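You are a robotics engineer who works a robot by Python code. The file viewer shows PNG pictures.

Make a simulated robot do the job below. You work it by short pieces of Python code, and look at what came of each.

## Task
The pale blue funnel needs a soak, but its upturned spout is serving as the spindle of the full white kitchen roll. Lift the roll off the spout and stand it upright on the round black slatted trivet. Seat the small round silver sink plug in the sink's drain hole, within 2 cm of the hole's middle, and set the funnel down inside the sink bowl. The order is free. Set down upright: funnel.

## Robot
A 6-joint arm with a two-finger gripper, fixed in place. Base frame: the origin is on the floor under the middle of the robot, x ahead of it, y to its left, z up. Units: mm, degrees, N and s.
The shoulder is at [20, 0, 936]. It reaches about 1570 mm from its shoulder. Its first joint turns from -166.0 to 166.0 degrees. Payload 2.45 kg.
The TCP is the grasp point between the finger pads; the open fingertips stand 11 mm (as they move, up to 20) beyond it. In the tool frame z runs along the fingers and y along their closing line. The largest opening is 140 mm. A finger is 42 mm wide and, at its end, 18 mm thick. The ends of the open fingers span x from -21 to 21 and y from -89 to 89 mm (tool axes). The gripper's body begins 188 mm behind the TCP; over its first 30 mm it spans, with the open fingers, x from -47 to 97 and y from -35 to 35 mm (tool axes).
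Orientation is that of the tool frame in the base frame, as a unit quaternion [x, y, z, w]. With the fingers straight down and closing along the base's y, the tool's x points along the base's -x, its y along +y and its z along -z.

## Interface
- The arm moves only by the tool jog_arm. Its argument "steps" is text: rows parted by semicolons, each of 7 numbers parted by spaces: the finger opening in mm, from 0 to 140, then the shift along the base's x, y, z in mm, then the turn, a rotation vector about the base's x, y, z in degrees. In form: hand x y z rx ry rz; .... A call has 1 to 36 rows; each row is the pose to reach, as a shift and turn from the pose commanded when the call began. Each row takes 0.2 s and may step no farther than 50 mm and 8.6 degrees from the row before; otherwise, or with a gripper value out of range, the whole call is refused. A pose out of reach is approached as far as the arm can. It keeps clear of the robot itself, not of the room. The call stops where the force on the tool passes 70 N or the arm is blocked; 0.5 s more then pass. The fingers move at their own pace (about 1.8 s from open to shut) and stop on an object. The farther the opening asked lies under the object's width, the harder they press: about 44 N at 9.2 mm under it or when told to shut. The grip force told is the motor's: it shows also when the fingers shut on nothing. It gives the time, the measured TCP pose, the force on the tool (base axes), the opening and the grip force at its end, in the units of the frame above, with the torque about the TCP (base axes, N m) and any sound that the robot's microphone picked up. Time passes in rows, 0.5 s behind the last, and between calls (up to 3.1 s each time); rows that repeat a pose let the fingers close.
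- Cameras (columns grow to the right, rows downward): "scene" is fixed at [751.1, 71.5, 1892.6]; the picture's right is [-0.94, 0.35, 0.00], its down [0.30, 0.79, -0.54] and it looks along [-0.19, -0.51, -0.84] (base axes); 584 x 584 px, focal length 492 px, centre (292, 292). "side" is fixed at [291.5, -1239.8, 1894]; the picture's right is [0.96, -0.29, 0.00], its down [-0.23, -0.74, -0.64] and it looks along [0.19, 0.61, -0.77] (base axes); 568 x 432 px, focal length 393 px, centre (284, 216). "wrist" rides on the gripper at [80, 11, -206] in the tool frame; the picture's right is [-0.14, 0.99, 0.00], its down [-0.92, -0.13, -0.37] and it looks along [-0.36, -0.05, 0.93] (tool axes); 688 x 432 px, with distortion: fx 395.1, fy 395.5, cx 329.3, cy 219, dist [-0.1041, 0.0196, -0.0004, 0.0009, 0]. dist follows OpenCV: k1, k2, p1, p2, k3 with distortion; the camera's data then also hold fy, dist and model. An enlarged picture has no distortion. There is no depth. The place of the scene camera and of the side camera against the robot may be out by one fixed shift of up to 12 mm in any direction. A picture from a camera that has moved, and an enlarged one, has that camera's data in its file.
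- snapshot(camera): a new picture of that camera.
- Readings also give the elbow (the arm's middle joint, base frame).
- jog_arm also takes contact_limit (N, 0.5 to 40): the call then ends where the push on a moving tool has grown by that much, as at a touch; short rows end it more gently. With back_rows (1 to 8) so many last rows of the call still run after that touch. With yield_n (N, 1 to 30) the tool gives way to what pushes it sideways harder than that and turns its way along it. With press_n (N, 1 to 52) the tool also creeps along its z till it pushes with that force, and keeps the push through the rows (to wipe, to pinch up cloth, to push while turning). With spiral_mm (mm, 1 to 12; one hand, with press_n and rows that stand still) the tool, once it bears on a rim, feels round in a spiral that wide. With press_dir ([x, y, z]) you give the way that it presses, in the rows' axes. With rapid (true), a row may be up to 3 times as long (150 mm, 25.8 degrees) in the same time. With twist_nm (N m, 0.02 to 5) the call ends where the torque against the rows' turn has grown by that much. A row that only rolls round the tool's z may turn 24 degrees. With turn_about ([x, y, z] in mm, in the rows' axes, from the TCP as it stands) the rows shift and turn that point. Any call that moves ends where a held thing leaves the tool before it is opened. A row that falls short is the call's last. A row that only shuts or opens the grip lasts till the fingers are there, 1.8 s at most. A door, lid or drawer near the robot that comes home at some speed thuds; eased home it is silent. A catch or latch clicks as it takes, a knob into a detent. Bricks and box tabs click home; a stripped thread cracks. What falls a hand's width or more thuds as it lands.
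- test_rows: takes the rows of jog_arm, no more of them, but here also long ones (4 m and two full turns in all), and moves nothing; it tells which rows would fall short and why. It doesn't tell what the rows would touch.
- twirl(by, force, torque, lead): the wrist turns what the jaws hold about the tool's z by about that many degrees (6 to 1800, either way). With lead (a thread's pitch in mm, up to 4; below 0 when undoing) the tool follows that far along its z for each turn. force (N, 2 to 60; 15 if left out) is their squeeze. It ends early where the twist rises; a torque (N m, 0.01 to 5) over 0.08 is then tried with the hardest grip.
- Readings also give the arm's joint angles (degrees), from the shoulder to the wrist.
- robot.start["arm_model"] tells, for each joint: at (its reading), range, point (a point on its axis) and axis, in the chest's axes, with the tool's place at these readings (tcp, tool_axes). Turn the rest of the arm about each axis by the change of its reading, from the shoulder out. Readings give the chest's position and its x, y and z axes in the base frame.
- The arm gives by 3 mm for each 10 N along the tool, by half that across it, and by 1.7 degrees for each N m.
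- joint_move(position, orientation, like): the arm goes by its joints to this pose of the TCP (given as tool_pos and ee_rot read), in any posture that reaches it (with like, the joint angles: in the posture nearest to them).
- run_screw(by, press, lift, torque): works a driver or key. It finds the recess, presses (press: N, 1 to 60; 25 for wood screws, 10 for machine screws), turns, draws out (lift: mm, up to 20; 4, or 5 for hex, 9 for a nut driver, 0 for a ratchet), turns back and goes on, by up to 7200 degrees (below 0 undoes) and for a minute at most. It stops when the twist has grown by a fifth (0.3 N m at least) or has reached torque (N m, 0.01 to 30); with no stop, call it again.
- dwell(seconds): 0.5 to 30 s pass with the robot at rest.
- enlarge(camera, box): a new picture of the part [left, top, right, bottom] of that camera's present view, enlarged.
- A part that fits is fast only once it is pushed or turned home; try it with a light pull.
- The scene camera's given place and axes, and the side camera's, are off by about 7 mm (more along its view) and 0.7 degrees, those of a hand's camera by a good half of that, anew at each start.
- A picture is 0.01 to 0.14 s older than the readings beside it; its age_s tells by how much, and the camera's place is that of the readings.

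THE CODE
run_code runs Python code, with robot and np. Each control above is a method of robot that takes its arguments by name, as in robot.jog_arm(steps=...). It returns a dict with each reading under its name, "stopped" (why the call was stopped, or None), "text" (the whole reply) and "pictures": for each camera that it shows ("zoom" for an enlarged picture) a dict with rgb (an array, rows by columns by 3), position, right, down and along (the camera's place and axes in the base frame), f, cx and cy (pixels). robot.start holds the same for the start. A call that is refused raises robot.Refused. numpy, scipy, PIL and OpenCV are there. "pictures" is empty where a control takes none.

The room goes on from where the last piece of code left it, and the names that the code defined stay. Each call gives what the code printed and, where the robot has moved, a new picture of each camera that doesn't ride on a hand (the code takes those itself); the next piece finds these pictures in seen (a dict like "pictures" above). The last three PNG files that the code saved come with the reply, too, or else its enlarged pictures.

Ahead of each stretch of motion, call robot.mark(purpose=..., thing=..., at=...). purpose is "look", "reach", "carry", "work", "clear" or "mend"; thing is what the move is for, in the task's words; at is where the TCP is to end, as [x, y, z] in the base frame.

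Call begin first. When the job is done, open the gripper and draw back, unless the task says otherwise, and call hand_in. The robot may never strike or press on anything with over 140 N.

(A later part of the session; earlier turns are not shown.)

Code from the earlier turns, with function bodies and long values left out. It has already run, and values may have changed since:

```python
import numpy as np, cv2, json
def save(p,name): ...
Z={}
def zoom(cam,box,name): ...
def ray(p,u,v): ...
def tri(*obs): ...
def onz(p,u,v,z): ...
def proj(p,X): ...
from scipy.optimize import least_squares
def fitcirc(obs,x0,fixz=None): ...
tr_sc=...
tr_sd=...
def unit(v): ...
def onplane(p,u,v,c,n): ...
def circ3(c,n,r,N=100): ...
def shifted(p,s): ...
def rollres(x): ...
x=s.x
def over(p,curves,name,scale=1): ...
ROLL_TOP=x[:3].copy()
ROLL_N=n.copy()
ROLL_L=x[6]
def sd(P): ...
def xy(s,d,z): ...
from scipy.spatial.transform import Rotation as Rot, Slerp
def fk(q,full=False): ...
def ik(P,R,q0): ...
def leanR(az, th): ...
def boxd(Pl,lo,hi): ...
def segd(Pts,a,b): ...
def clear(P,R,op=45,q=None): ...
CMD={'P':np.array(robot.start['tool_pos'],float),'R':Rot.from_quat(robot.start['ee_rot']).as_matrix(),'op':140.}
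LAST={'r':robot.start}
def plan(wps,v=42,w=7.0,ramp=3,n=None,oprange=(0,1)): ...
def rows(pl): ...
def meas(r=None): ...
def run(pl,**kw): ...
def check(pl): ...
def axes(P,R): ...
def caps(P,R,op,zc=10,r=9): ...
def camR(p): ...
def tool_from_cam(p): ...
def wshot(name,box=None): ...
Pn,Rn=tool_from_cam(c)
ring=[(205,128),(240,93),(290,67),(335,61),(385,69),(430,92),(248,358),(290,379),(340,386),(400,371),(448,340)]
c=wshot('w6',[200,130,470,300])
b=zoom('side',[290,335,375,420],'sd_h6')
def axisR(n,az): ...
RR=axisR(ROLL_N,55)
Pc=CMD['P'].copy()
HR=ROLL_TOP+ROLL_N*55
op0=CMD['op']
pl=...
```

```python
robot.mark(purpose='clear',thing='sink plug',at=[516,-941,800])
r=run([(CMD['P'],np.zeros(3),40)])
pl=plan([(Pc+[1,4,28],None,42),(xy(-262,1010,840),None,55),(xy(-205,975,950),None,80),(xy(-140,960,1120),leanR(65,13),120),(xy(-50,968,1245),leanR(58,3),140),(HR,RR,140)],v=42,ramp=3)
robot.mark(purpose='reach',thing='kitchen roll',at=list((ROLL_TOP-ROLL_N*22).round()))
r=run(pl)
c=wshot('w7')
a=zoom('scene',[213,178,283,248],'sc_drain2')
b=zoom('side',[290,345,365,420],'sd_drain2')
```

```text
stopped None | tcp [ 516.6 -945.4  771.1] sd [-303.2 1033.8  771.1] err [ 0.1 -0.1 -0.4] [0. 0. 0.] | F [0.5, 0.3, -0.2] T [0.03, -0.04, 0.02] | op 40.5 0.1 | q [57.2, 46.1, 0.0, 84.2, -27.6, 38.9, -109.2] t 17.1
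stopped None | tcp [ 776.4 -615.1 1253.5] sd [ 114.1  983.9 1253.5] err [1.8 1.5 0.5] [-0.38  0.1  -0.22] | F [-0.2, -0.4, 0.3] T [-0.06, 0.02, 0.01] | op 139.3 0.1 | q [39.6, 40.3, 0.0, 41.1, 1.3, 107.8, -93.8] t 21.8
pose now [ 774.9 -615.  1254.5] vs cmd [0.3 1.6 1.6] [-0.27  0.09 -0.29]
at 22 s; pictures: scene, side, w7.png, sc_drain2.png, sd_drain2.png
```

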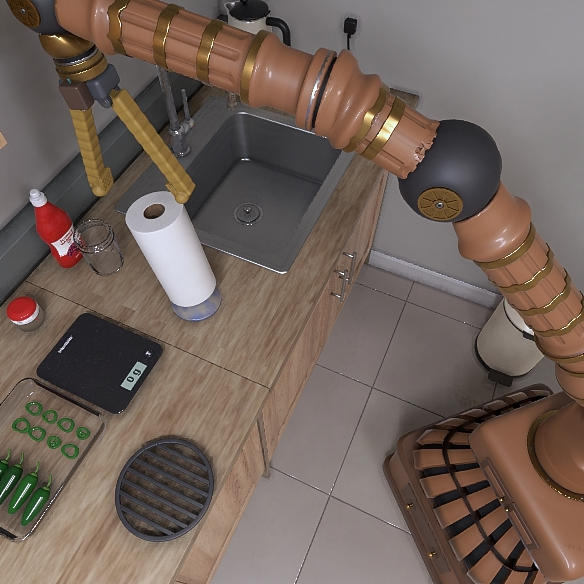

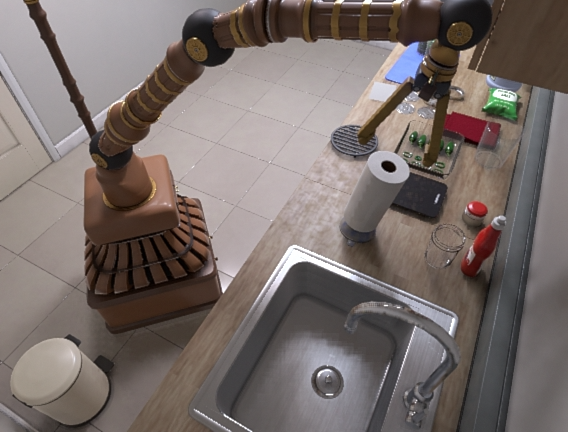

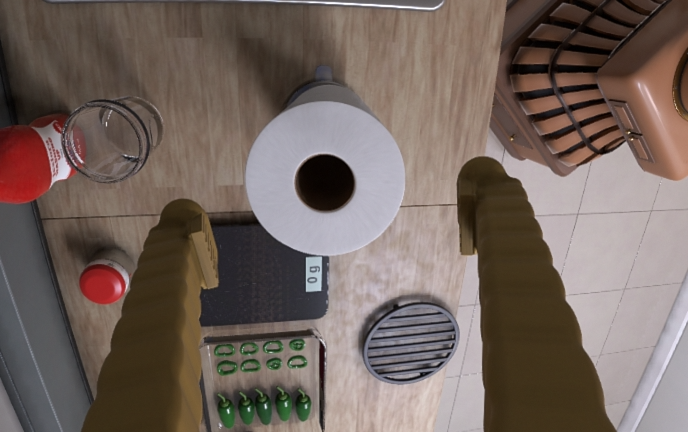

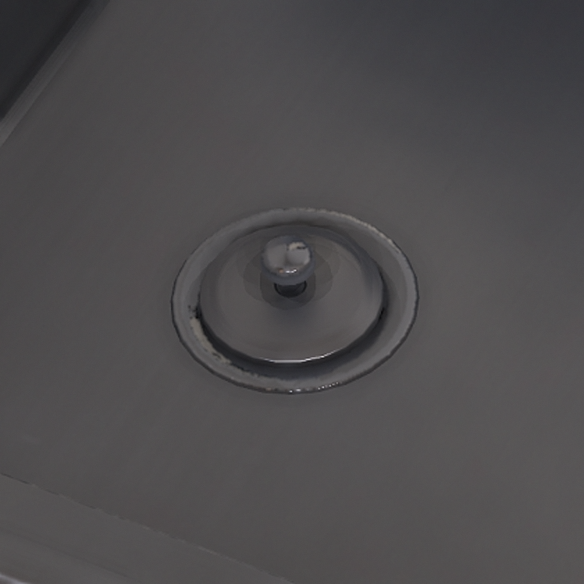

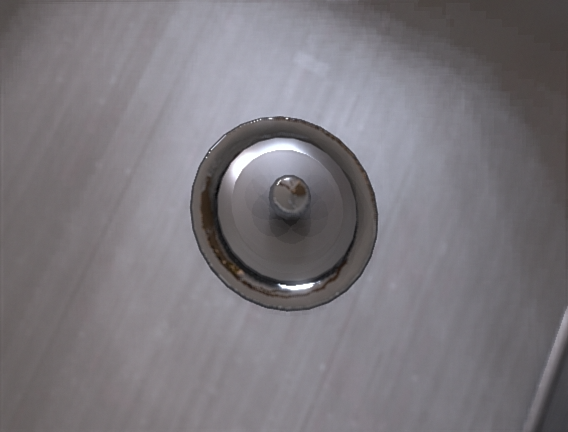

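```python
print('plug',tri((Z['sc_drain2'],287,256),(Z['sd_drain2'],290,194)))
c=wshot('w7z',[205,55,445,265]);Pn,Rn=tool_from_cam(c)
t=wshot('w7t',[330,285,490,395])
over(c,[circ3(ROLL_TOP,ROLL_N,55.5),circ3(ROLL_TOP,ROLL_N,20),circ3(ROLL_TOP-ROLL_N*ROLL_L,ROLL_N,55.5),circ3(np.array([742,-581,917.]),np.array([0,0,1.]),57.5)],'w7z.png')
over(t,[circ3(np.array([900,-192,925.]),np.array([0,0,1.]),90.7)],'w7t.png')
```

```text
plug (array([ 512.8, -945.6,  764.8]), [1.4, 1.4])
pose now [ 774.9 -615.  1254.5] vs cmd [0.3 1.6 1.6] [-0.27  0.09 -0.29]
pose now [ 774.9 -615.  1254.5] vs cmd [0.3 1.6 1.6] [-0.27  0.09 -0.29]
at 22 s; pictures: w7z.png, w7t.png
```

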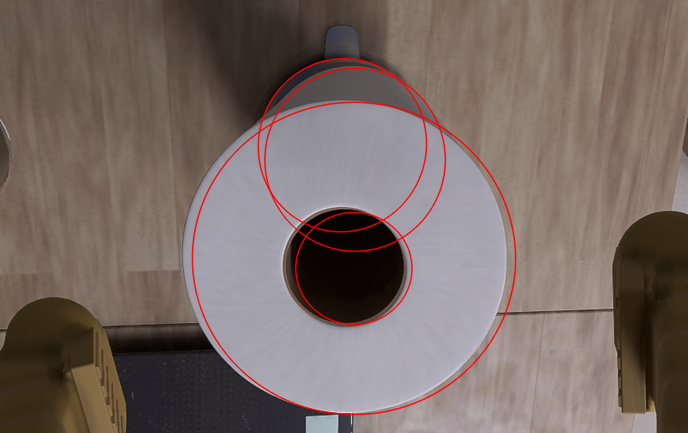

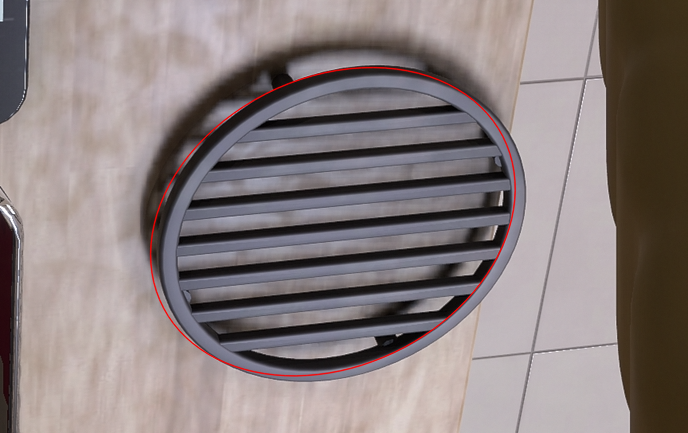

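```python
tw=[(158,255),(172,195),(220,130),(290,83),(370,66),(440,78),(495,115),(524,195),(510,255),(460,320),(385,366),(305,381),(230,364),(178,315)]
for z in (920,925,930,935): print(z,fitcirc([(Z['w7t'],tw)],[900,-190,930,90],z))
print(fitcirc([(Z['w7t'],tw),(Z['sc_triv'],tr_sc),(Z['sd_triv'],tr_sd)],[900,-190,930,90]))
top=ROLL_TOP-4.0*Rn[:,1]
G=top-ROLL_N*26
G=G-np.array([0.3,1.0,1.0])
pl=plan([(G+ROLL_N*45,RR,140),(G,RR,140)],v=18,ramp=2)
robot.mark(purpose='reach',thing='kitchen roll',at=list(G.round()))
r=run(pl)
c=wshot('w8')
a=zoom('scene',[90,140,250,330],'sc_h8')
```

```text
920 (array([ 899.3, -182.4,  920. ,   92.9]), 1.12)
925 (array([ 897.8, -187.2,  925. ,   92.1]), 1.11)
930 (array([ 896.4, -192. ,  930. ,   91.2]), 1.1)
935 (array([ 894.9, -196.8,  935. ,   90.3]), 1.09)
(array([ 898.7, -191.6,  926.6,   91.1]), 3.78)
stopped None | tcp [ 770.1 -609.7 1171.3] sd [ 113.4  975.7 1171.3] err [ 1.4  0.2 -0.1] [-0.33  0.   -0.23] | F [-0.4, 0.3, 0.4] T [0.03, -0.02, 0.01] | op 139.3 0.1 | q [39.5, 37.7, 0.0, 54.5, 1.4, 97.0, -94.1] t 23.7
pose now [ 769.4 -610.8 1170.6] vs cmd [ 0.7 -0.9 -0.9] [-0.22  0.08 -0.29]
at 24 s; pictures: scene, side, w8.png, sc_h8.png
```

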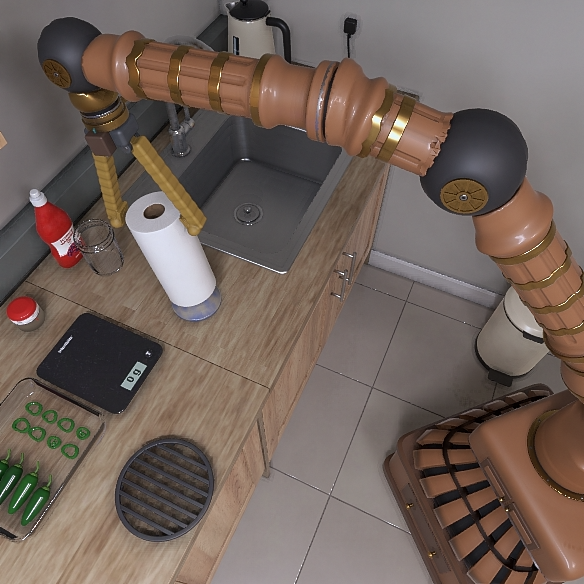

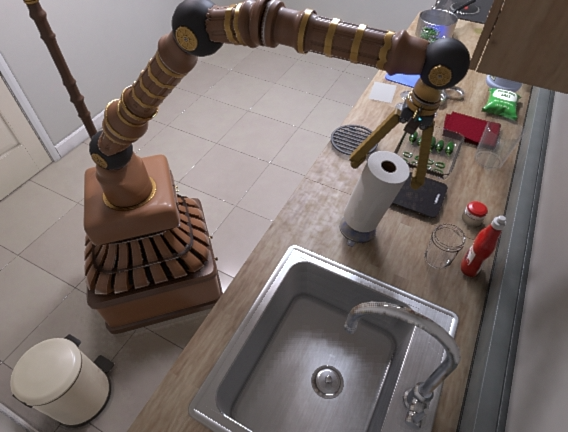

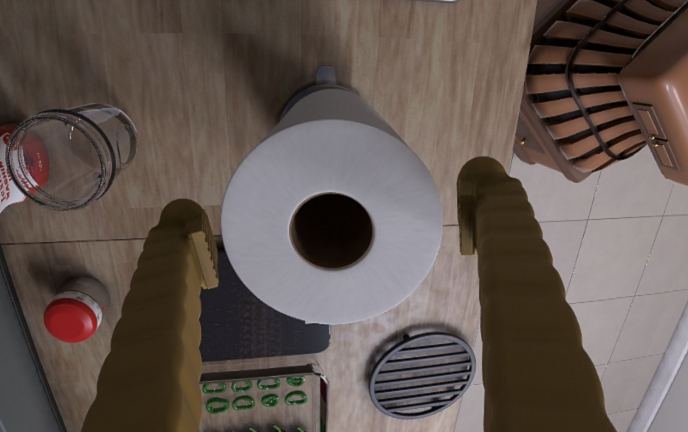

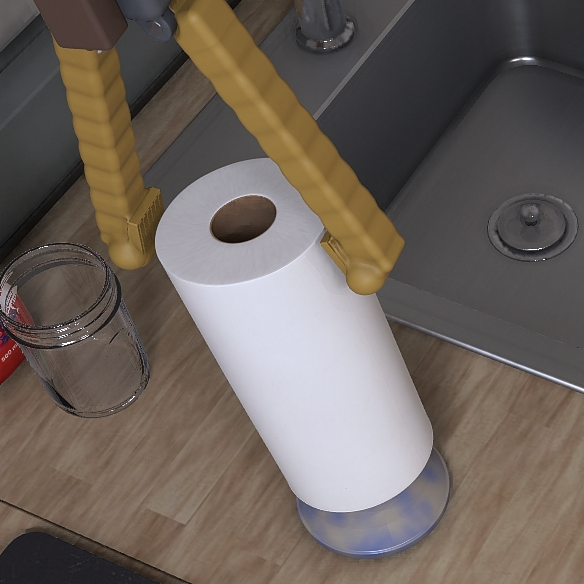

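```python
def fit_top(p,guess_c,guess_n,r=55.5,r2=20.5):
    # edge search along normals of the projected circles, then fit of centre and axis
    g=cv2.GaussianBlur(p['rgb'].astype(float),(0,0),0.8)
    from scipy.ndimage import map_coordinates as mc
    c,n=np.array(guess_c,float),unit(guess_n)
    for it,wd in enumerate((14,6,3)):
        obs=[]
        for rad in (r,r2):
            C=circ3(c,n,rad,73)[:-1];uv=proj(p,C);cu=proj(p,c)[0]
            for q in uv:
                d=unit(q-cu);t=np.arange(-wd,wd+.1,.25);S=q+np.outer(t,d)
                val=np.stack([mc(g[...,k],[S[:,1],S[:,0]],order=1) for k in range(3)],1)
                gr=np.linalg.norm(np.gradient(val,axis=0),axis=1);i=gr.argmax();obs.append((S[i],rad))
        def res(x):
            nn=unit([x[3],x[4],1]);return [np.linalg.norm(onplane(p,*q,x[:3],nn)-x[:3])-(rad if rad==r else x[5]) for q,rad in obs]
        s=least_squares(res,[*c,n[0]/n[2],n[1]/n[2],r2],loss='soft_l1',f_scale=.4);c=s.x[:3];n=unit([s.x[3],s.x[4],1])
    return c,n,s.x[5],np.median(np.abs(s.fun))
c=wshot('w8z',[190,100,480,345]);Pn,Rn=tool_from_cam(c)
cc,nn,r2,e=fit_top(c,top,ROLL_N);print(cc.round(1),nn.round(3),r2,e,'tool',((cc-Pn)@Rn).round(1),(nn@Rn).round(3))
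over(c,[circ3(cc,nn,55.5),circ3(cc,nn,r2)]+[Pn+(np.array([[-16,sy*69.7,-30],[16,sy*69.7,-30],[16,sy*69.7,0],[-16,sy*69.7,0],[-16,sy*69.7,-30]]))@Rn.T for sy in (-1,1)],'w8z.png',1.5)
```

```text
pose now [ 769.4 -610.8 1170.6] vs cmd [ 0.7 -0.9 -0.9] [-0.22  0.08 -0.29]
[ 771.8 -614.8 1196.2] [ 0.125 -0.144  0.982] 20.69613544551358 0.20006785199166188 tool [  1.   -0.1 -26. ] [ 0.009 -0.026 -1.   ]
at 24 s; pictures: w8z.png
```

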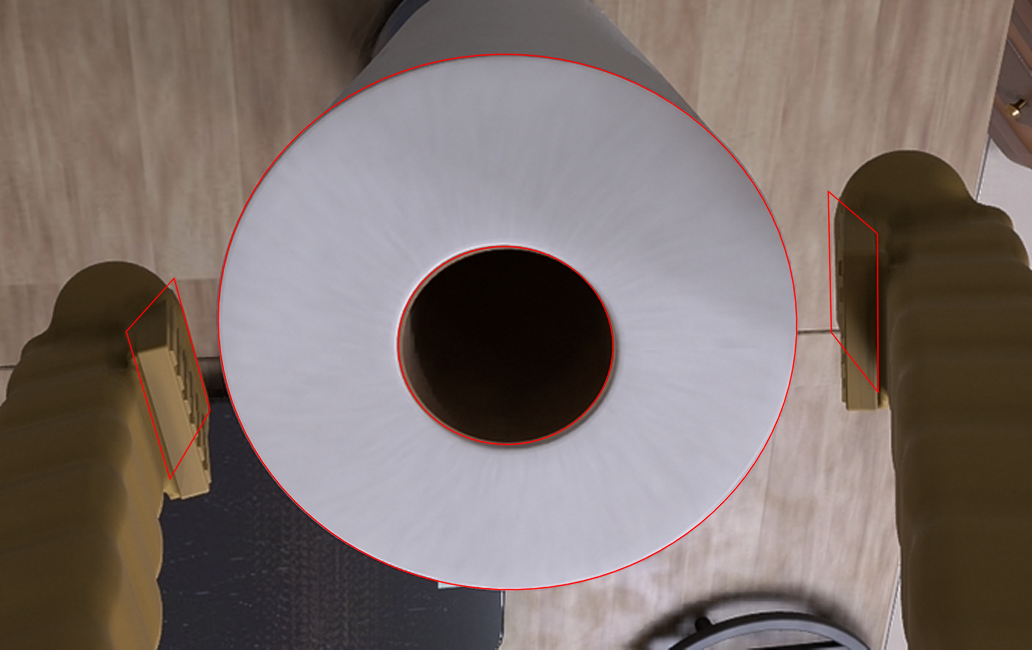

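```python
b=CMD['P'].copy()
pl=[(b-ROLL_N*4,np.zeros(3),135),(b-ROLL_N*7,np.zeros(3),129),(b-ROLL_N*7,np.zeros(3),112)]
r=run(pl)
c=wshot('w9z',[190,100,480,345])
```

```text
stopped None | tcp [ 769.5 -609.1 1165.9] sd [ 113.4  974.8 1165.9] err [ 1.6 -0.1  1.4] [-0.12  0.11 -0.24] | F [-0.6, 0.8, 4.8] T [0.0, 0.0, -0.02] | op 113.2 3.2 | q [39.5, 37.7, 0.0, 55.2, 1.3, 96.5, -94.1] t 25.2
pose now [ 767.6 -610.4 1165.5] vs cmd [-0.3 -1.4  0.9] [-0.15  0.14 -0.17]
at 25 s; pictures: scene, side, w9z.png
```

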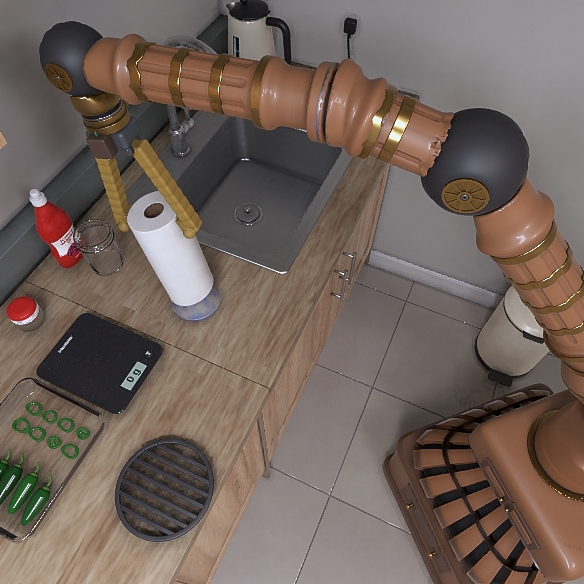

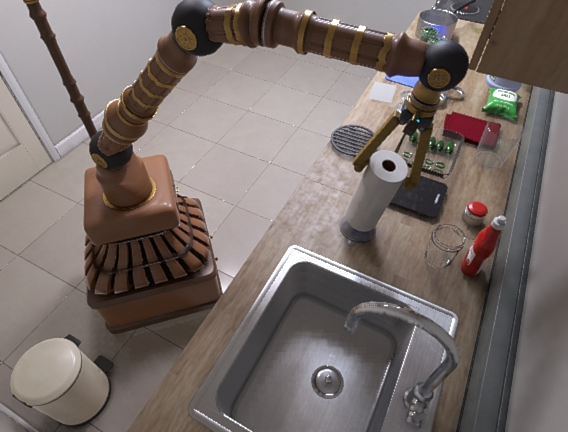

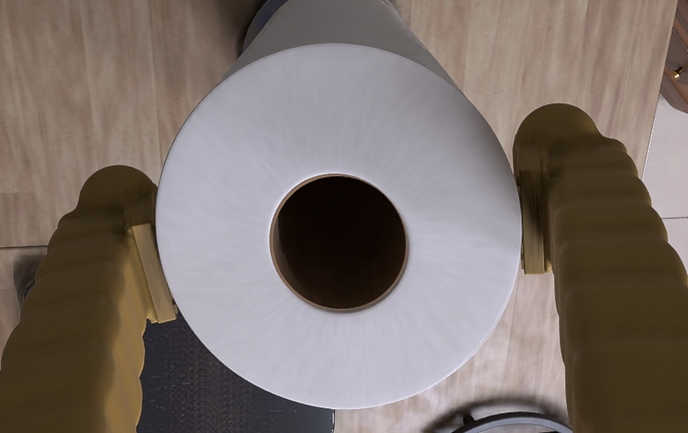

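```python
c=Z['w9z'];Pn,Rn=tool_from_cam(c)
cc,nn,r2,e=fit_top(c,cc,nn);print(cc.round(1),nn.round(3),r2,e,'tool',((cc-Pn)@Rn).round(1),(nn@Rn).round(3))
a=zoom('scene',[100,170,260,330],'sc_h9');b=zoom('side',[310,130,430,250],'sd_h9')
def cyl(c,n): return [circ3(c,n,55.5),circ3(c-n*ROLL_L,n,55.5)]
Zv=np.array([0,0,1.])
over(shifted(a,x[7:10]),cyl(ROLL_TOP,ROLL_N)+[circ3(np.array([744.8,-581.5,917.5])+x[7:10],Zv,58)],'sc_h9.png');over(shifted(b,-x[7:10]),cyl(ROLL_TOP,ROLL_N)+[circ3(np.array([738.3,-580,917.5])-x[7:10],Zv,57.3)],'sd_h9.png')
zoom('wrist',[240,40,410,150],'w9f');
```

```text
[ 772.8 -610.8 1187.9] [ 0.122 -0.274  0.954] 20.630715920827797 0.35122444091653016 tool [ -3.4  -0.9 -22.7] [ 0.118 -0.1   -0.988]
at 25 s; pictures: sc_h9.png, sd_h9.png, w9f.png
```

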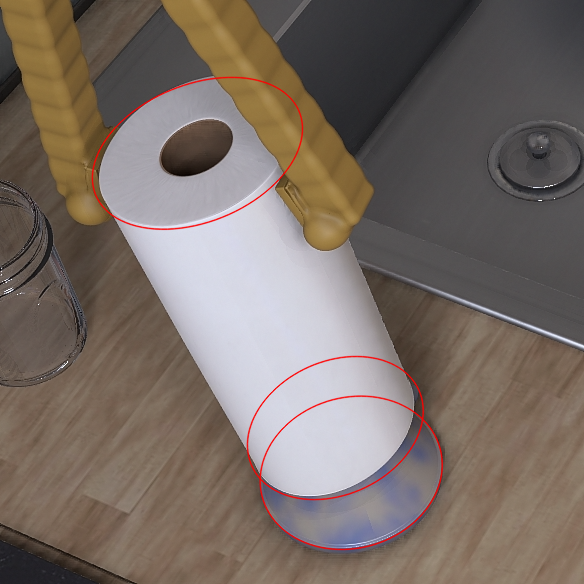

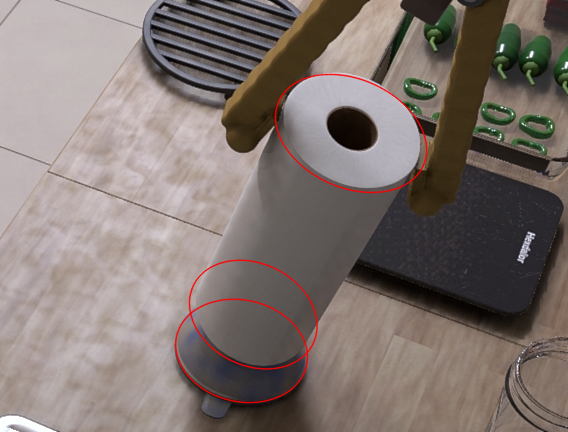

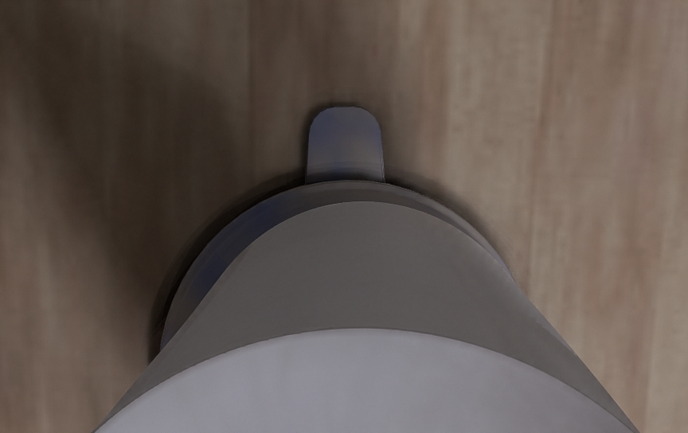

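```python
b=CMD['P'].copy()
r=run([(b+ROLL_N*1,np.zeros(3),107),(b+ROLL_N*2,np.zeros(3),107),(b+ROLL_N*2,np.zeros(3),107)])
c=wshot('w10z',[190,100,480,345])
a=zoom('scene',[100,170,260,330],'sc_h10');b=zoom('side',[310,130,430,250],'sd_h10')
```

```text
stopped None | tcp [ 767.8 -608.7 1166.6] sd [ 112.5  973.3 1166.6] err [-0.3  0.5  0.1] [-0.52 -0.37 -0.14] | F [0.6, 0.1, -1.3] T [-0.04, -0.02, -0.01] | op 110.8 0.4 | q [39.6, 37.2, 0.0, 55.9, 1.5, 95.7, -94.2] t 25.9
pose now [ 766.3 -608.6 1166.1] vs cmd [-1.9  0.7 -0.4] [-0.31 -0.36 -0.22]
at 26 s; pictures: scene, side, w10z.png, sc_h10.png, sd_h10.png
```

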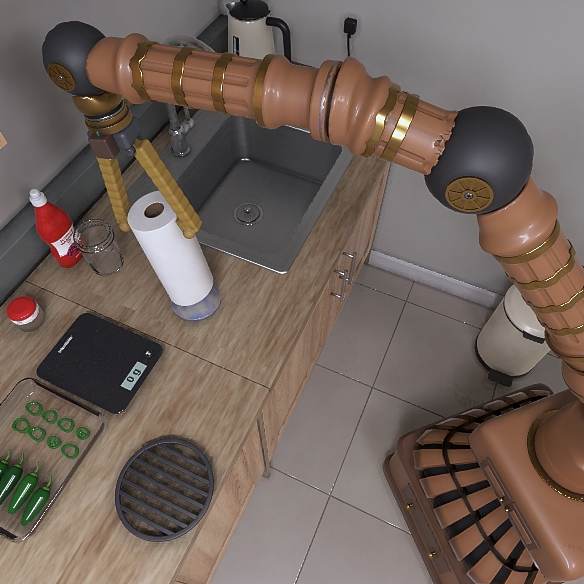

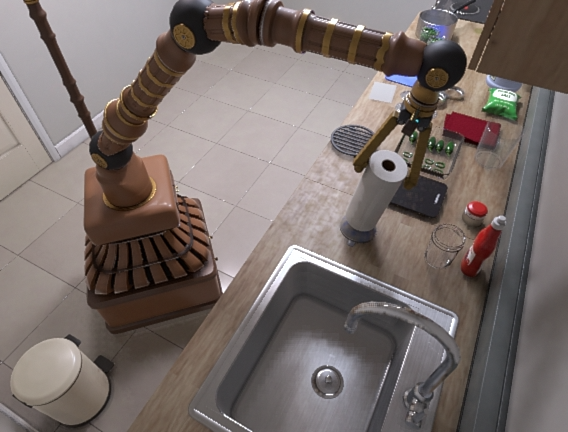

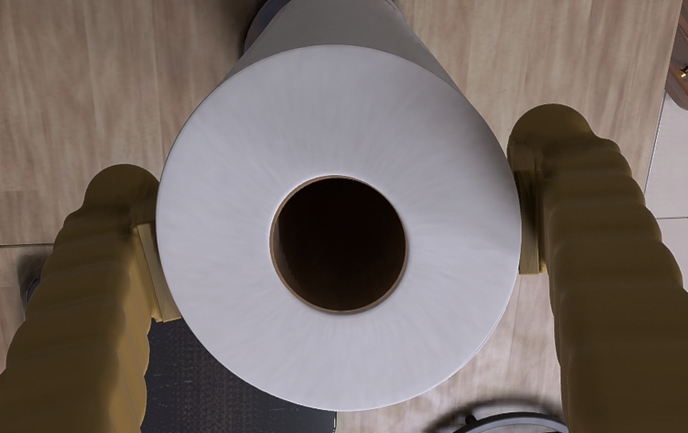

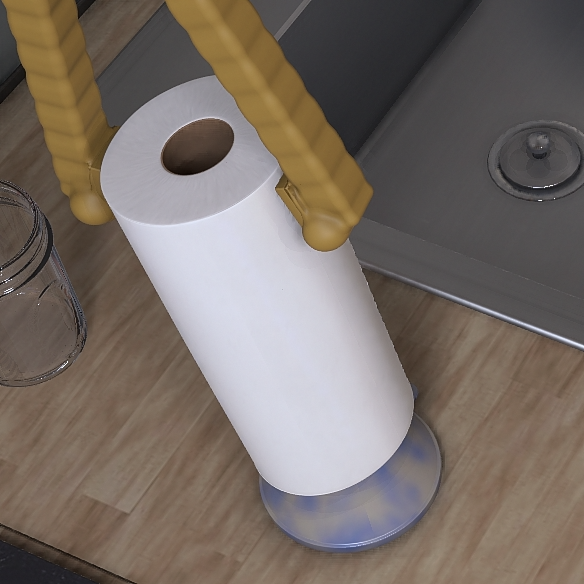

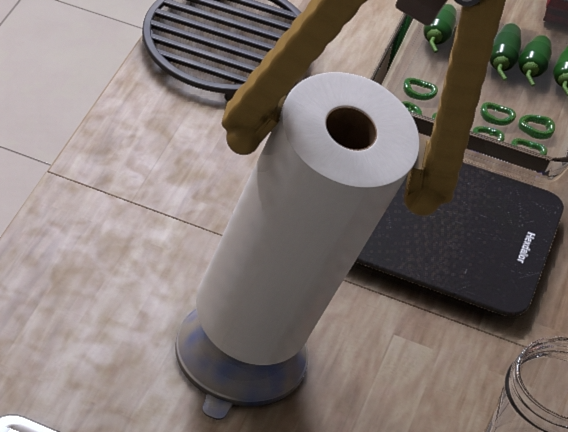

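```python
r=robot.dwell(seconds=0.5);LAST['r']=r;print(r['text'])
c=wshot('w11z',[190,100,480,345])
```

```text
time: 26.5
tool_pos: [767.7, -608.6, 1166.1]
ee_rot: [-0.458, 0.885, 0.077, -0.019]
force: [-0.3, -0.6, -0.1]
mean force: [-0.1, -0.03, -0.21]
ft_torque: [-0.01, 0.01, 0.03]
opening: 116.3
grasp_force: 0.2
joint angles: [39.6, 37.3, 0.0, 55.9, 1.5, 95.7, -94.2]
elbow: [376.8, -294.7, 1461.6]
chest position: [0.4, 0.4, 936.1]
chest axes: [[1.0, 0.0, -0.0001], [0.0, 1.0, 0.0001], [0.0001, -0.0001, 1.0]]
pose now [ 766.2 -608.5 1166. ] vs cmd [-1.9  0.7 -0.5] [-0.27 -0.32 -0.22]
at 26 s; pictures: scene, side, w11z.png
```

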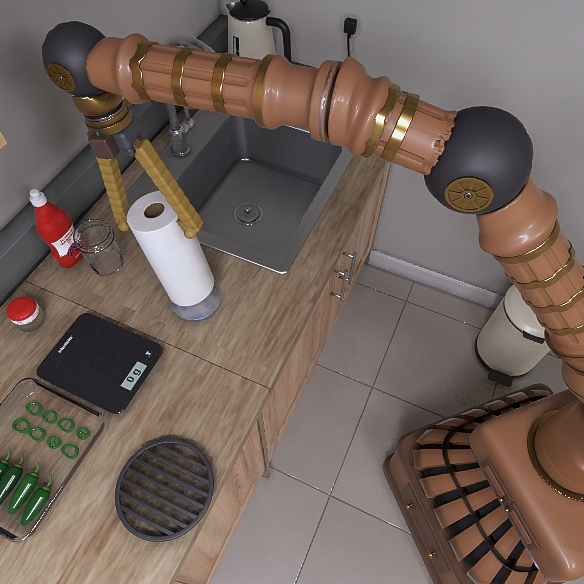

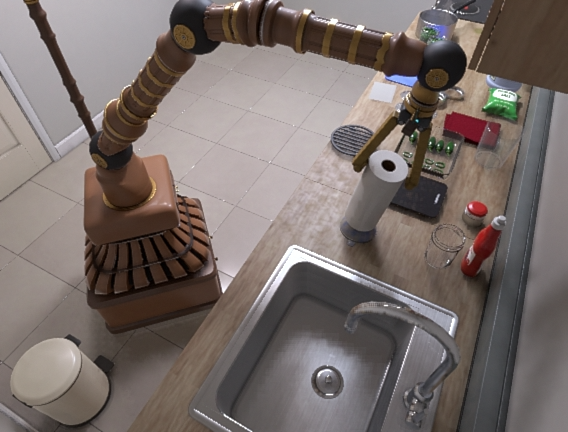

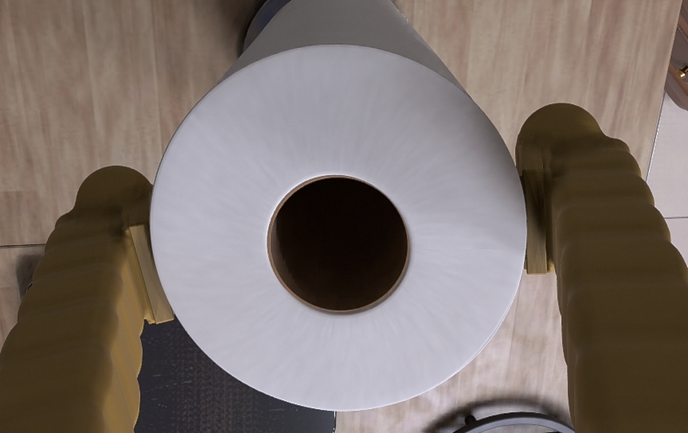

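```python
r=run([(CMD['P'],np.zeros(3),105)])
print(r['text'])
c=wshot('w12z',[190,100,480,345])
```

```text
stopped None | tcp [ 767.6 -607.9 1168. ] sd [ 112.9  972.6 1168. ] err [-0.5  1.3  1.5] [-0.38 -0.15 -0.24] | F [-0.3, 0.1, 5.6] T [-0.05, -0.07, 0.01] | op 106.7 12.0 | q [39.6, 37.4, 0.0, 55.4, 1.3, 96.2, -94.2] t 27.4
time: 27.4
tool_pos: [767.6, -607.9, 1168.0]
ee_rot: [-0.457, 0.886, 0.077, -0.02]
force: [-0.3, 0.1, 5.6]
mean force: [-0.14, -0.31, 1.43]
ft_torque: [-0.05, -0.07, 0.01]
opening: 106.7
grasp_force: 12.0
joint angles: [39.6, 37.4, 0.0, 55.4, 1.3, 96.2, -94.2]
elbow: [378.7, -293.3, 1462.9]
joints allow a turn about the tool's z of: [260.0, -70.0]
chest position: [0.4, 0.4, 936.1]
chest axes: [[1.0, 0.0, -0.0001], [0.0, 1.0, 0.0001], [0.0001, -0.0001, 1.0]]
pose now [ 766.4 -608.4 1167.6] vs cmd [-1.8  0.8  1. ] [-0.31 -0.1  -0.18]
at 27 s; pictures: scene, side, w12z.png
```

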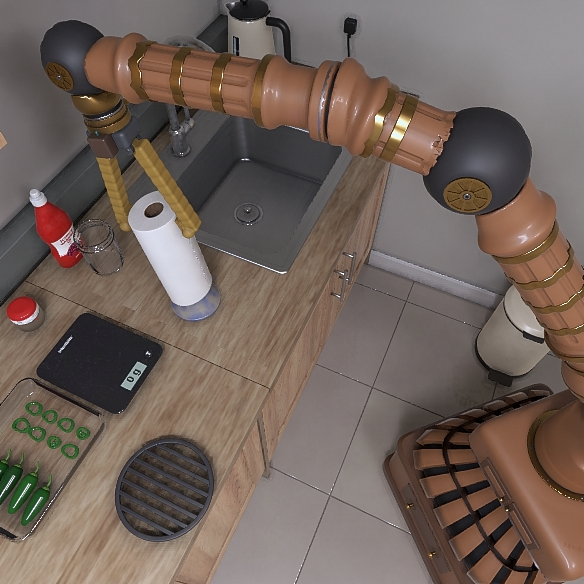

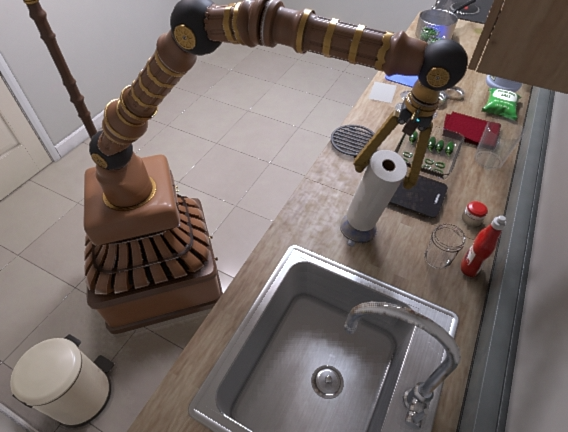

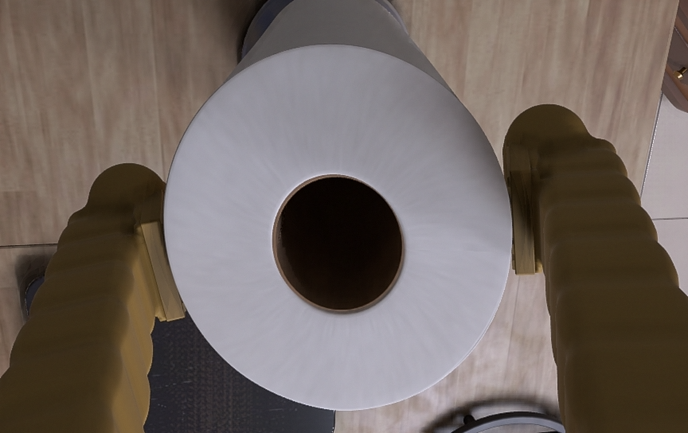

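```python
r=run([(CMD['P'],np.zeros(3),100)])
c=wshot('w13z',[190,100,480,345])
a=zoom('scene',[100,170,260,330],'sc_h13');b=zoom('side',[310,130,430,250],'sd_h13')
```

```text
stopped None | tcp [ 768.8 -609.3 1169.3] sd [ 112.8  974.5 1169.3] err [ 0.7 -0.1  2.8] [-0.38 -0.15 -0.24] | F [-1.5, 0.7, 7.8] T [0.09, 0.07, -0.01] | op 102.9 13.2 | q [39.5, 37.4, 0.0, 55.3, 1.4, 96.4, -94.2] t 28.0
pose now [ 766.7 -609.3 1168.8] vs cmd [-1.5 -0.1  2.3] [-0.19 -0.02 -0.18]
at 28 s; pictures: scene, side, w13z.png, sc_h13.png, sd_h13.png
```

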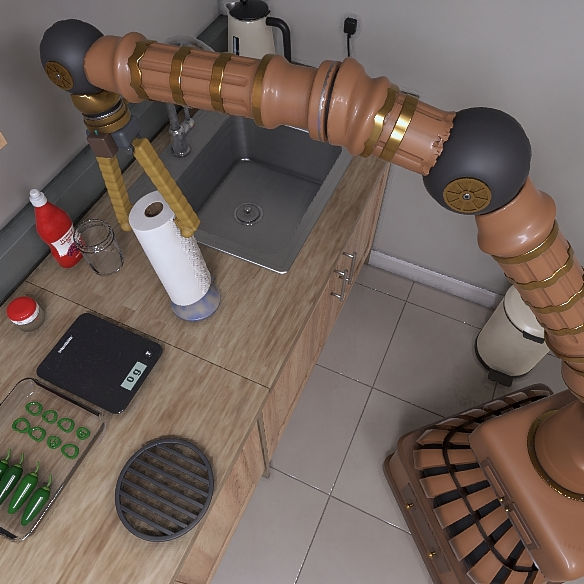

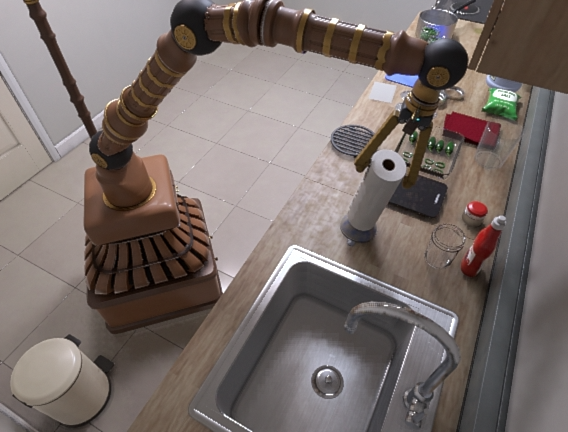

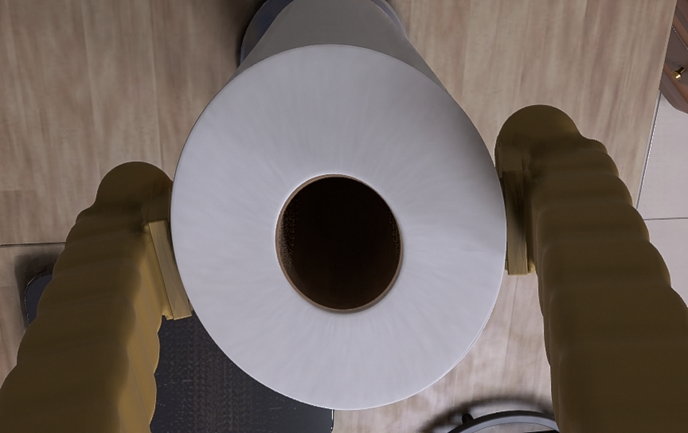

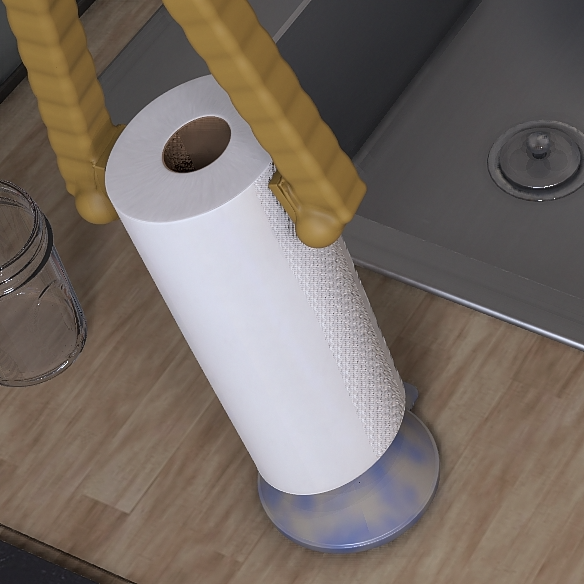

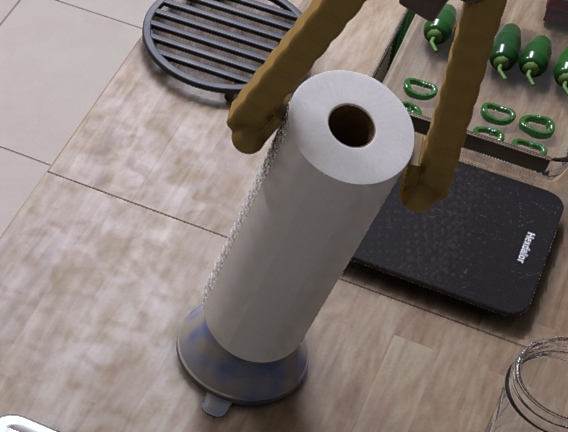

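```python
RV=axisR([0,0,1],55)
Pc=CMD['P'].copy();R1=CMD['R'].copy()
HL=198.0
B0=Pc+R1[:,2]*HL
rv=Rot.from_matrix(RV@R1.T).as_rotvec()
pl=[(Pc,np.zeros(3),96)]
for dz in (4,11,22,37,55,75,95,113,128,138,142):
    f=np.clip((dz-4)/110,0,1);f=f*f*(3-2*f)
    Rk=Rot.from_rotvec(rv*f).as_matrix()@R1
    pl.append((B0+[0,0,dz]-Rk[:,2]*HL,rv*f,96))
print(B0,robot.test_rows(steps=rows(pl))['text'])
robot.mark(purpose='carry',thing='kitchen roll',at=[898,-191,1130])
r=run(pl)
a=zoom('scene',[100,150,280,330],'sc_h14');b=zoom('side',[300,100,450,250],'sd_h14')
c=wshot('w14')
```

```text
[ 746.5823182  -584.65046162  971.23634326] every row is in reach
stopped None | tcp [ 746.7 -584.7 1310. ] sd [ 114.6  941.4 1310. ] err [ 0.1 -0.  -1.2] [ 0.05 -0.1   0.03] | F [0.0, 0.2, -1.5] T [-0.01, -0.01, 0.03] | op 101.8 19.4 | q [38.8, 30.0, 0.0, 53.3, 0.1, 96.7, -93.9] t 31.2
pose now [ 745.  -584.6 1310.4] vs cmd [-1.6  0.  -0.8] [ 0.14  0.03 -0.02]
at 31 s; pictures: scene, side, sc_h14.png, sd_h14.png, w14.png
```

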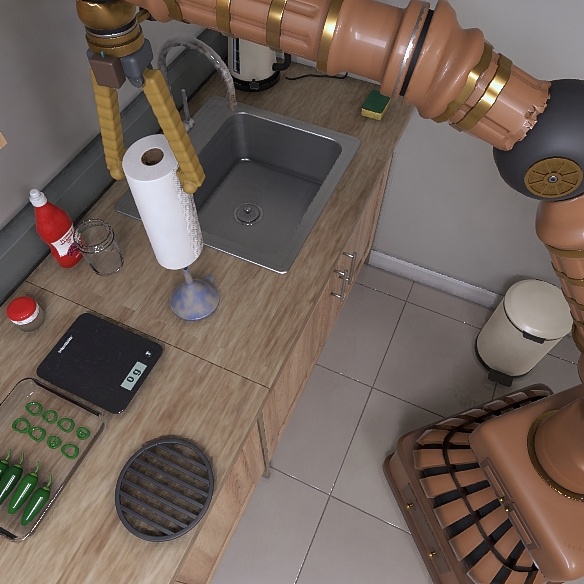

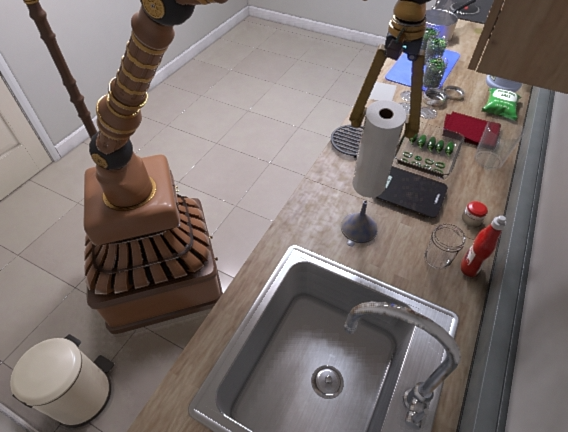

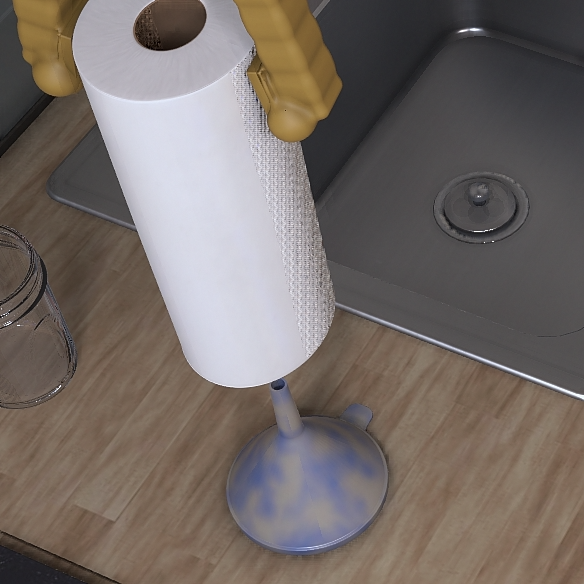

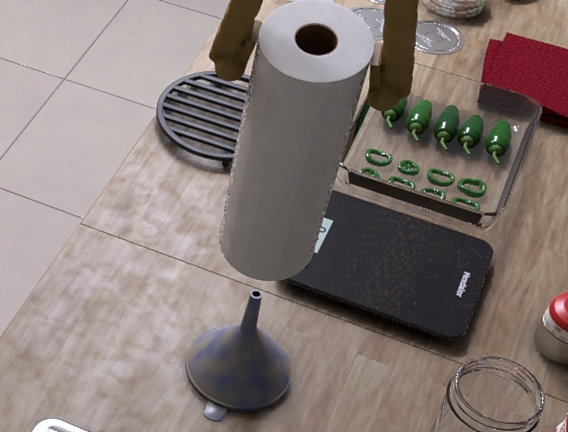

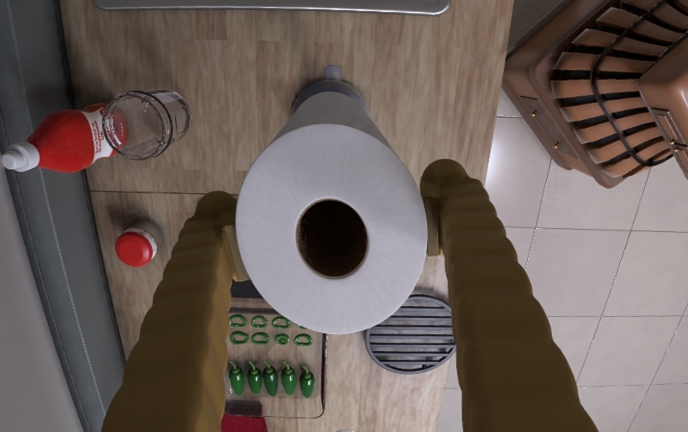

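```python
a=Z['sc_h14'];b=Z['sd_h14']
print('spout tip',tri((a,277.5,384),(b,256,294)))
print('spout base',tri((a,290,430),(b,249,328)))
tp=tri((a,170,24),(b,316,39));print('roll top',tp)
a2=zoom('scene',[140,225,225,330],'sc_h14b');b2=zoom('side',[330,160,420,250],'sd_h14b')
# squashed roll: ellipse half-axes 55.5 (tool x) by ry (tool y)
Pn,Rn=tool_from_cam(Z['w14'])
def ell(c,n,ry,R=Rn):
    n=unit(n);u=unit(R[:,0]-(R[:,0]@n)*n);v=np.cross(n,u);t=np.linspace(0,2*np.pi,90)
    return c+np.outer(np.cos(t),u)*55.5+np.outer(np.sin(t),v)*ry
E=[ell(tp[0],Zv,47),ell(tp[0]-Zv*ROLL_L,Zv,47)]
over(shifted(a2,x[7:10]),E,'sc_h14b.png');over(shifted(b2,-x[7:10]),E,'sd_h14b.png')
c=wshot('w14z',[190,60,480,345]);over(c,E,'w14z.png')
```

```text
spout tip (array([ 744.5, -582.8, 1037. ]), [3.1, 3.1])
spout base (array([ 745.7, -583.2,  983.1]), [3.1, 3.1])
roll top (array([ 743.4, -581.1, 1344.4]), [2.2, 2.2])
pose now [ 745.  -584.6 1310.4] vs cmd [-1.6  0.  -0.8] [ 0.14  0.03 -0.02]
at 31 s; pictures: sc_h14b.png, sd_h14b.png, w14z.png
```

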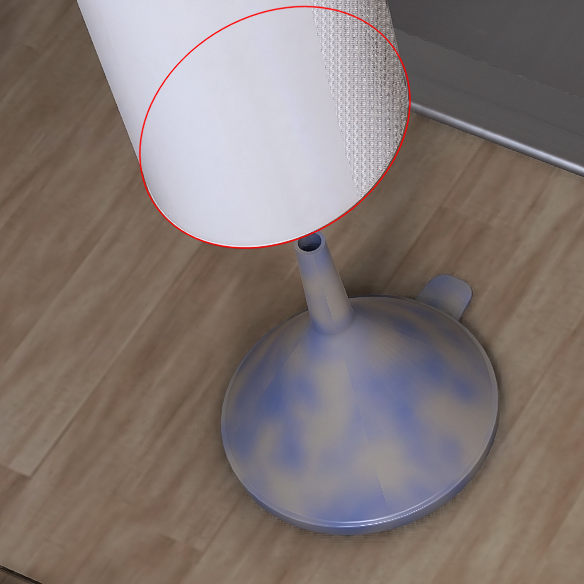

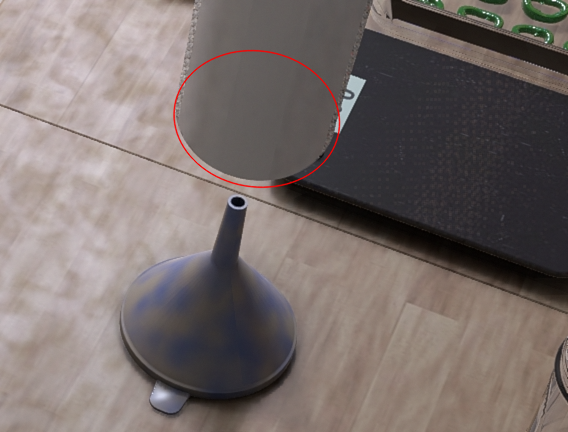

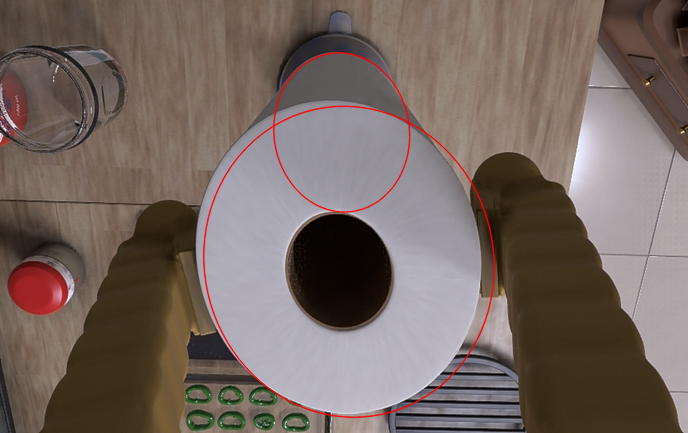

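```python
TV=np.array([899.,-191.5,0])
Pc=CMD['P'].copy()
pl=plan([(0.55*Pc+0.45*np.r_[TV[:2],0]+[0,0,0.45*1290],),(np.r_[TV[:2]+[-5,-14],1205],),(np.r_[TV[:2],1152],)],v=32,ramp=3)
for P_,_,o in pl: print(P_.round(),o)
print(robot.test_rows(steps=rows(pl))['text'])
r=run(pl)
a=zoom('scene',[60,360,260,560],'sc_h15');b=zoom('side',[300,40,440,180],'sd_h15')
c=wshot('w15')
```

```text
[ 748. -580. 1311.] 96.0
[ 754. -566. 1311.] 96.0
[ 763. -542. 1311.] 96.0
[ 774. -513. 1310.] 96.0
[ 785. -485. 1308.] 96.0
[ 796. -457. 1306.] 96.0
[ 807. -428. 1304.] 96.0
[ 818. -400. 1301.] 96.0
[ 829. -372. 1296.] 96.0
[ 840. -344. 1289.] 96.0
[ 851. -317. 1280.] 96.0
[ 861. -290. 1269.] 96.0
[ 871. -264. 1256.] 96.0
[ 881. -240. 1241.] 96.0
[ 889. -218. 1221.] 96.0
[ 895. -202. 1196.] 96.0
[ 898. -195. 1172.] 96.0
[ 899. -192. 1157.] 96.0
[ 899. -191. 1152.] 96.0
every row is in reach
stopped None | tcp [ 900.  -190.6 1152.5] sd [ 501.6  771.2 1152.5] err [1.  0.9 0.5] [-0.35 -0.31  0.03] | F [-0.1, 0.3, -1.8] T [0.0, 0.03, 0.01] | op 101.8 19.4 | q [12.2, 26.1, 0.0, 76.3, -0.2, 77.2, -67.2] t 35.5
pose now [ 897.9 -190.7 1154.2] vs cmd [-1.1  0.8  2.2] [-0.15 -0.27 -0.09]
at 35 s; pictures: scene, side, sc_h15.png, sd_h15.png, w15.png
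```

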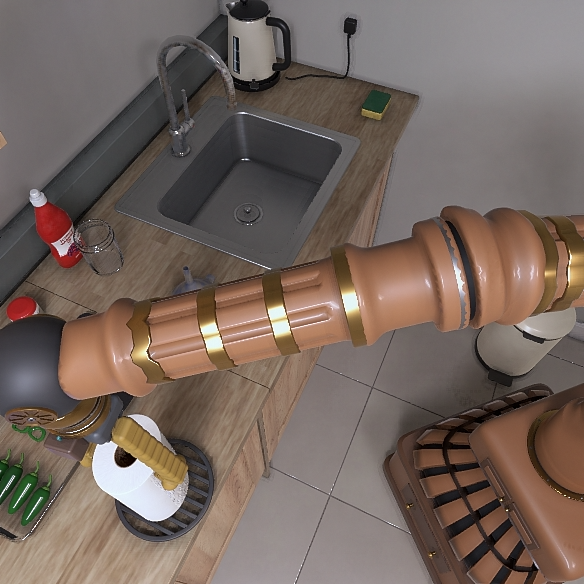

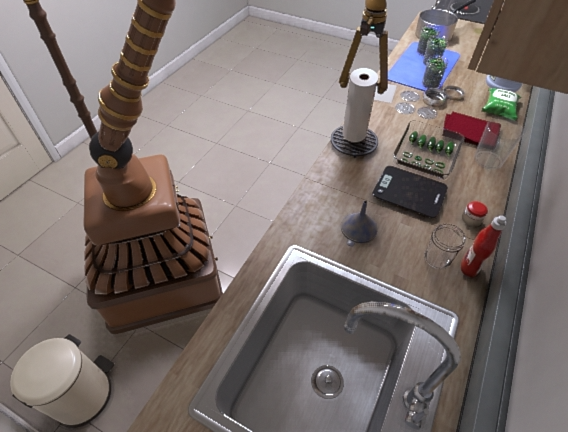

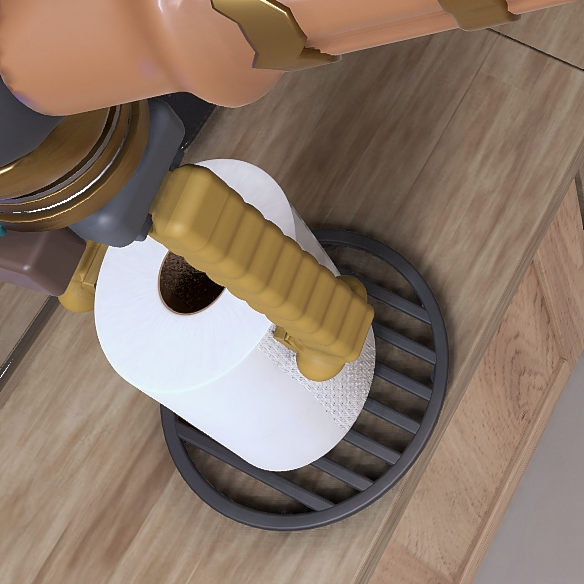

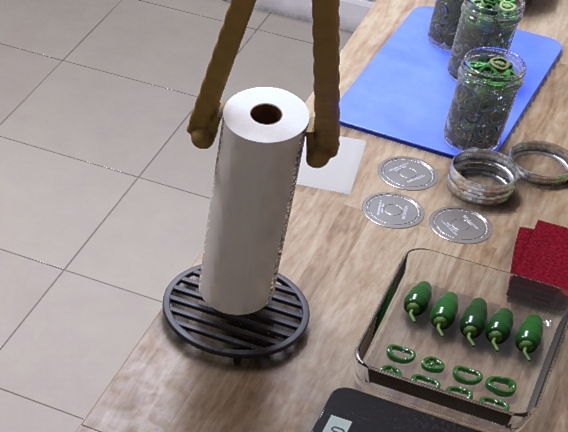

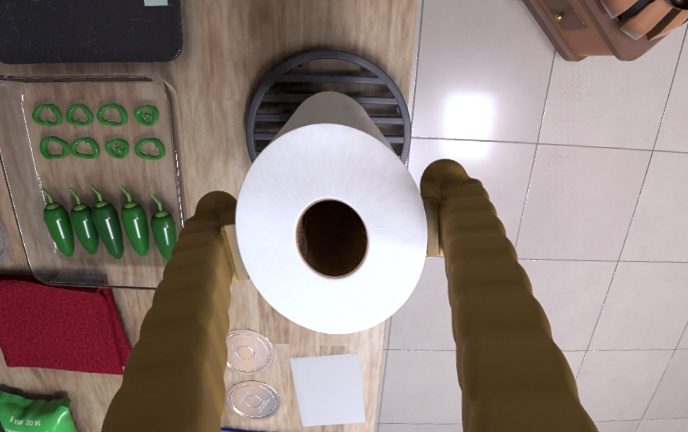

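```python
c=Z['w15'];Pn,Rn=tool_from_cam(c)
pts=[(247,130),(252,100),(270,72),(300,54),(328,50),(360,56),(390,77),(407,108),(411,135),(408,160),(250,155)]
print(fitcirc([(c,pts)],[899,-191,927,90],927))
print('foot edge',onz(c,329,91,Pn[2]-198).round(1),'-> centre',(onz(c,329,91,Pn[2]-198)-55.5*Rn[:,0]).round(1),Pn)
print('top',tri((Z['sc_h15'],192,281),(Z['sd_h15'],266,114)))
E=[ell(np.array([899,-191.5,1186.]),Zv,47,Rn),ell(np.array([899,-191.5,1186-ROLL_L]),Zv,47,Rn),circ3(np.array([899,-191.5,927.]),Zv,90.7)]
over(shifted(Z['sc_h15'],np.array([-5.5,2,0])),E,'a.png');over(shifted(Z['sd_h15'],np.array([5.5,-1,0])),E,'b.png',1.5)
```

```text
(array([ 897.7, -195.6,  927. ,   90.9]), 0.8)
foot edge [ 862.5 -232.5  956.2] -> centre [ 894.4 -187.1  956.2] [ 897.91978906 -190.72748819 1154.20204828]
top (array([ 901.3, -181.5, 1181.6]), [5.3, 5.3])
at 35 s; pictures: a.png, b.png
```

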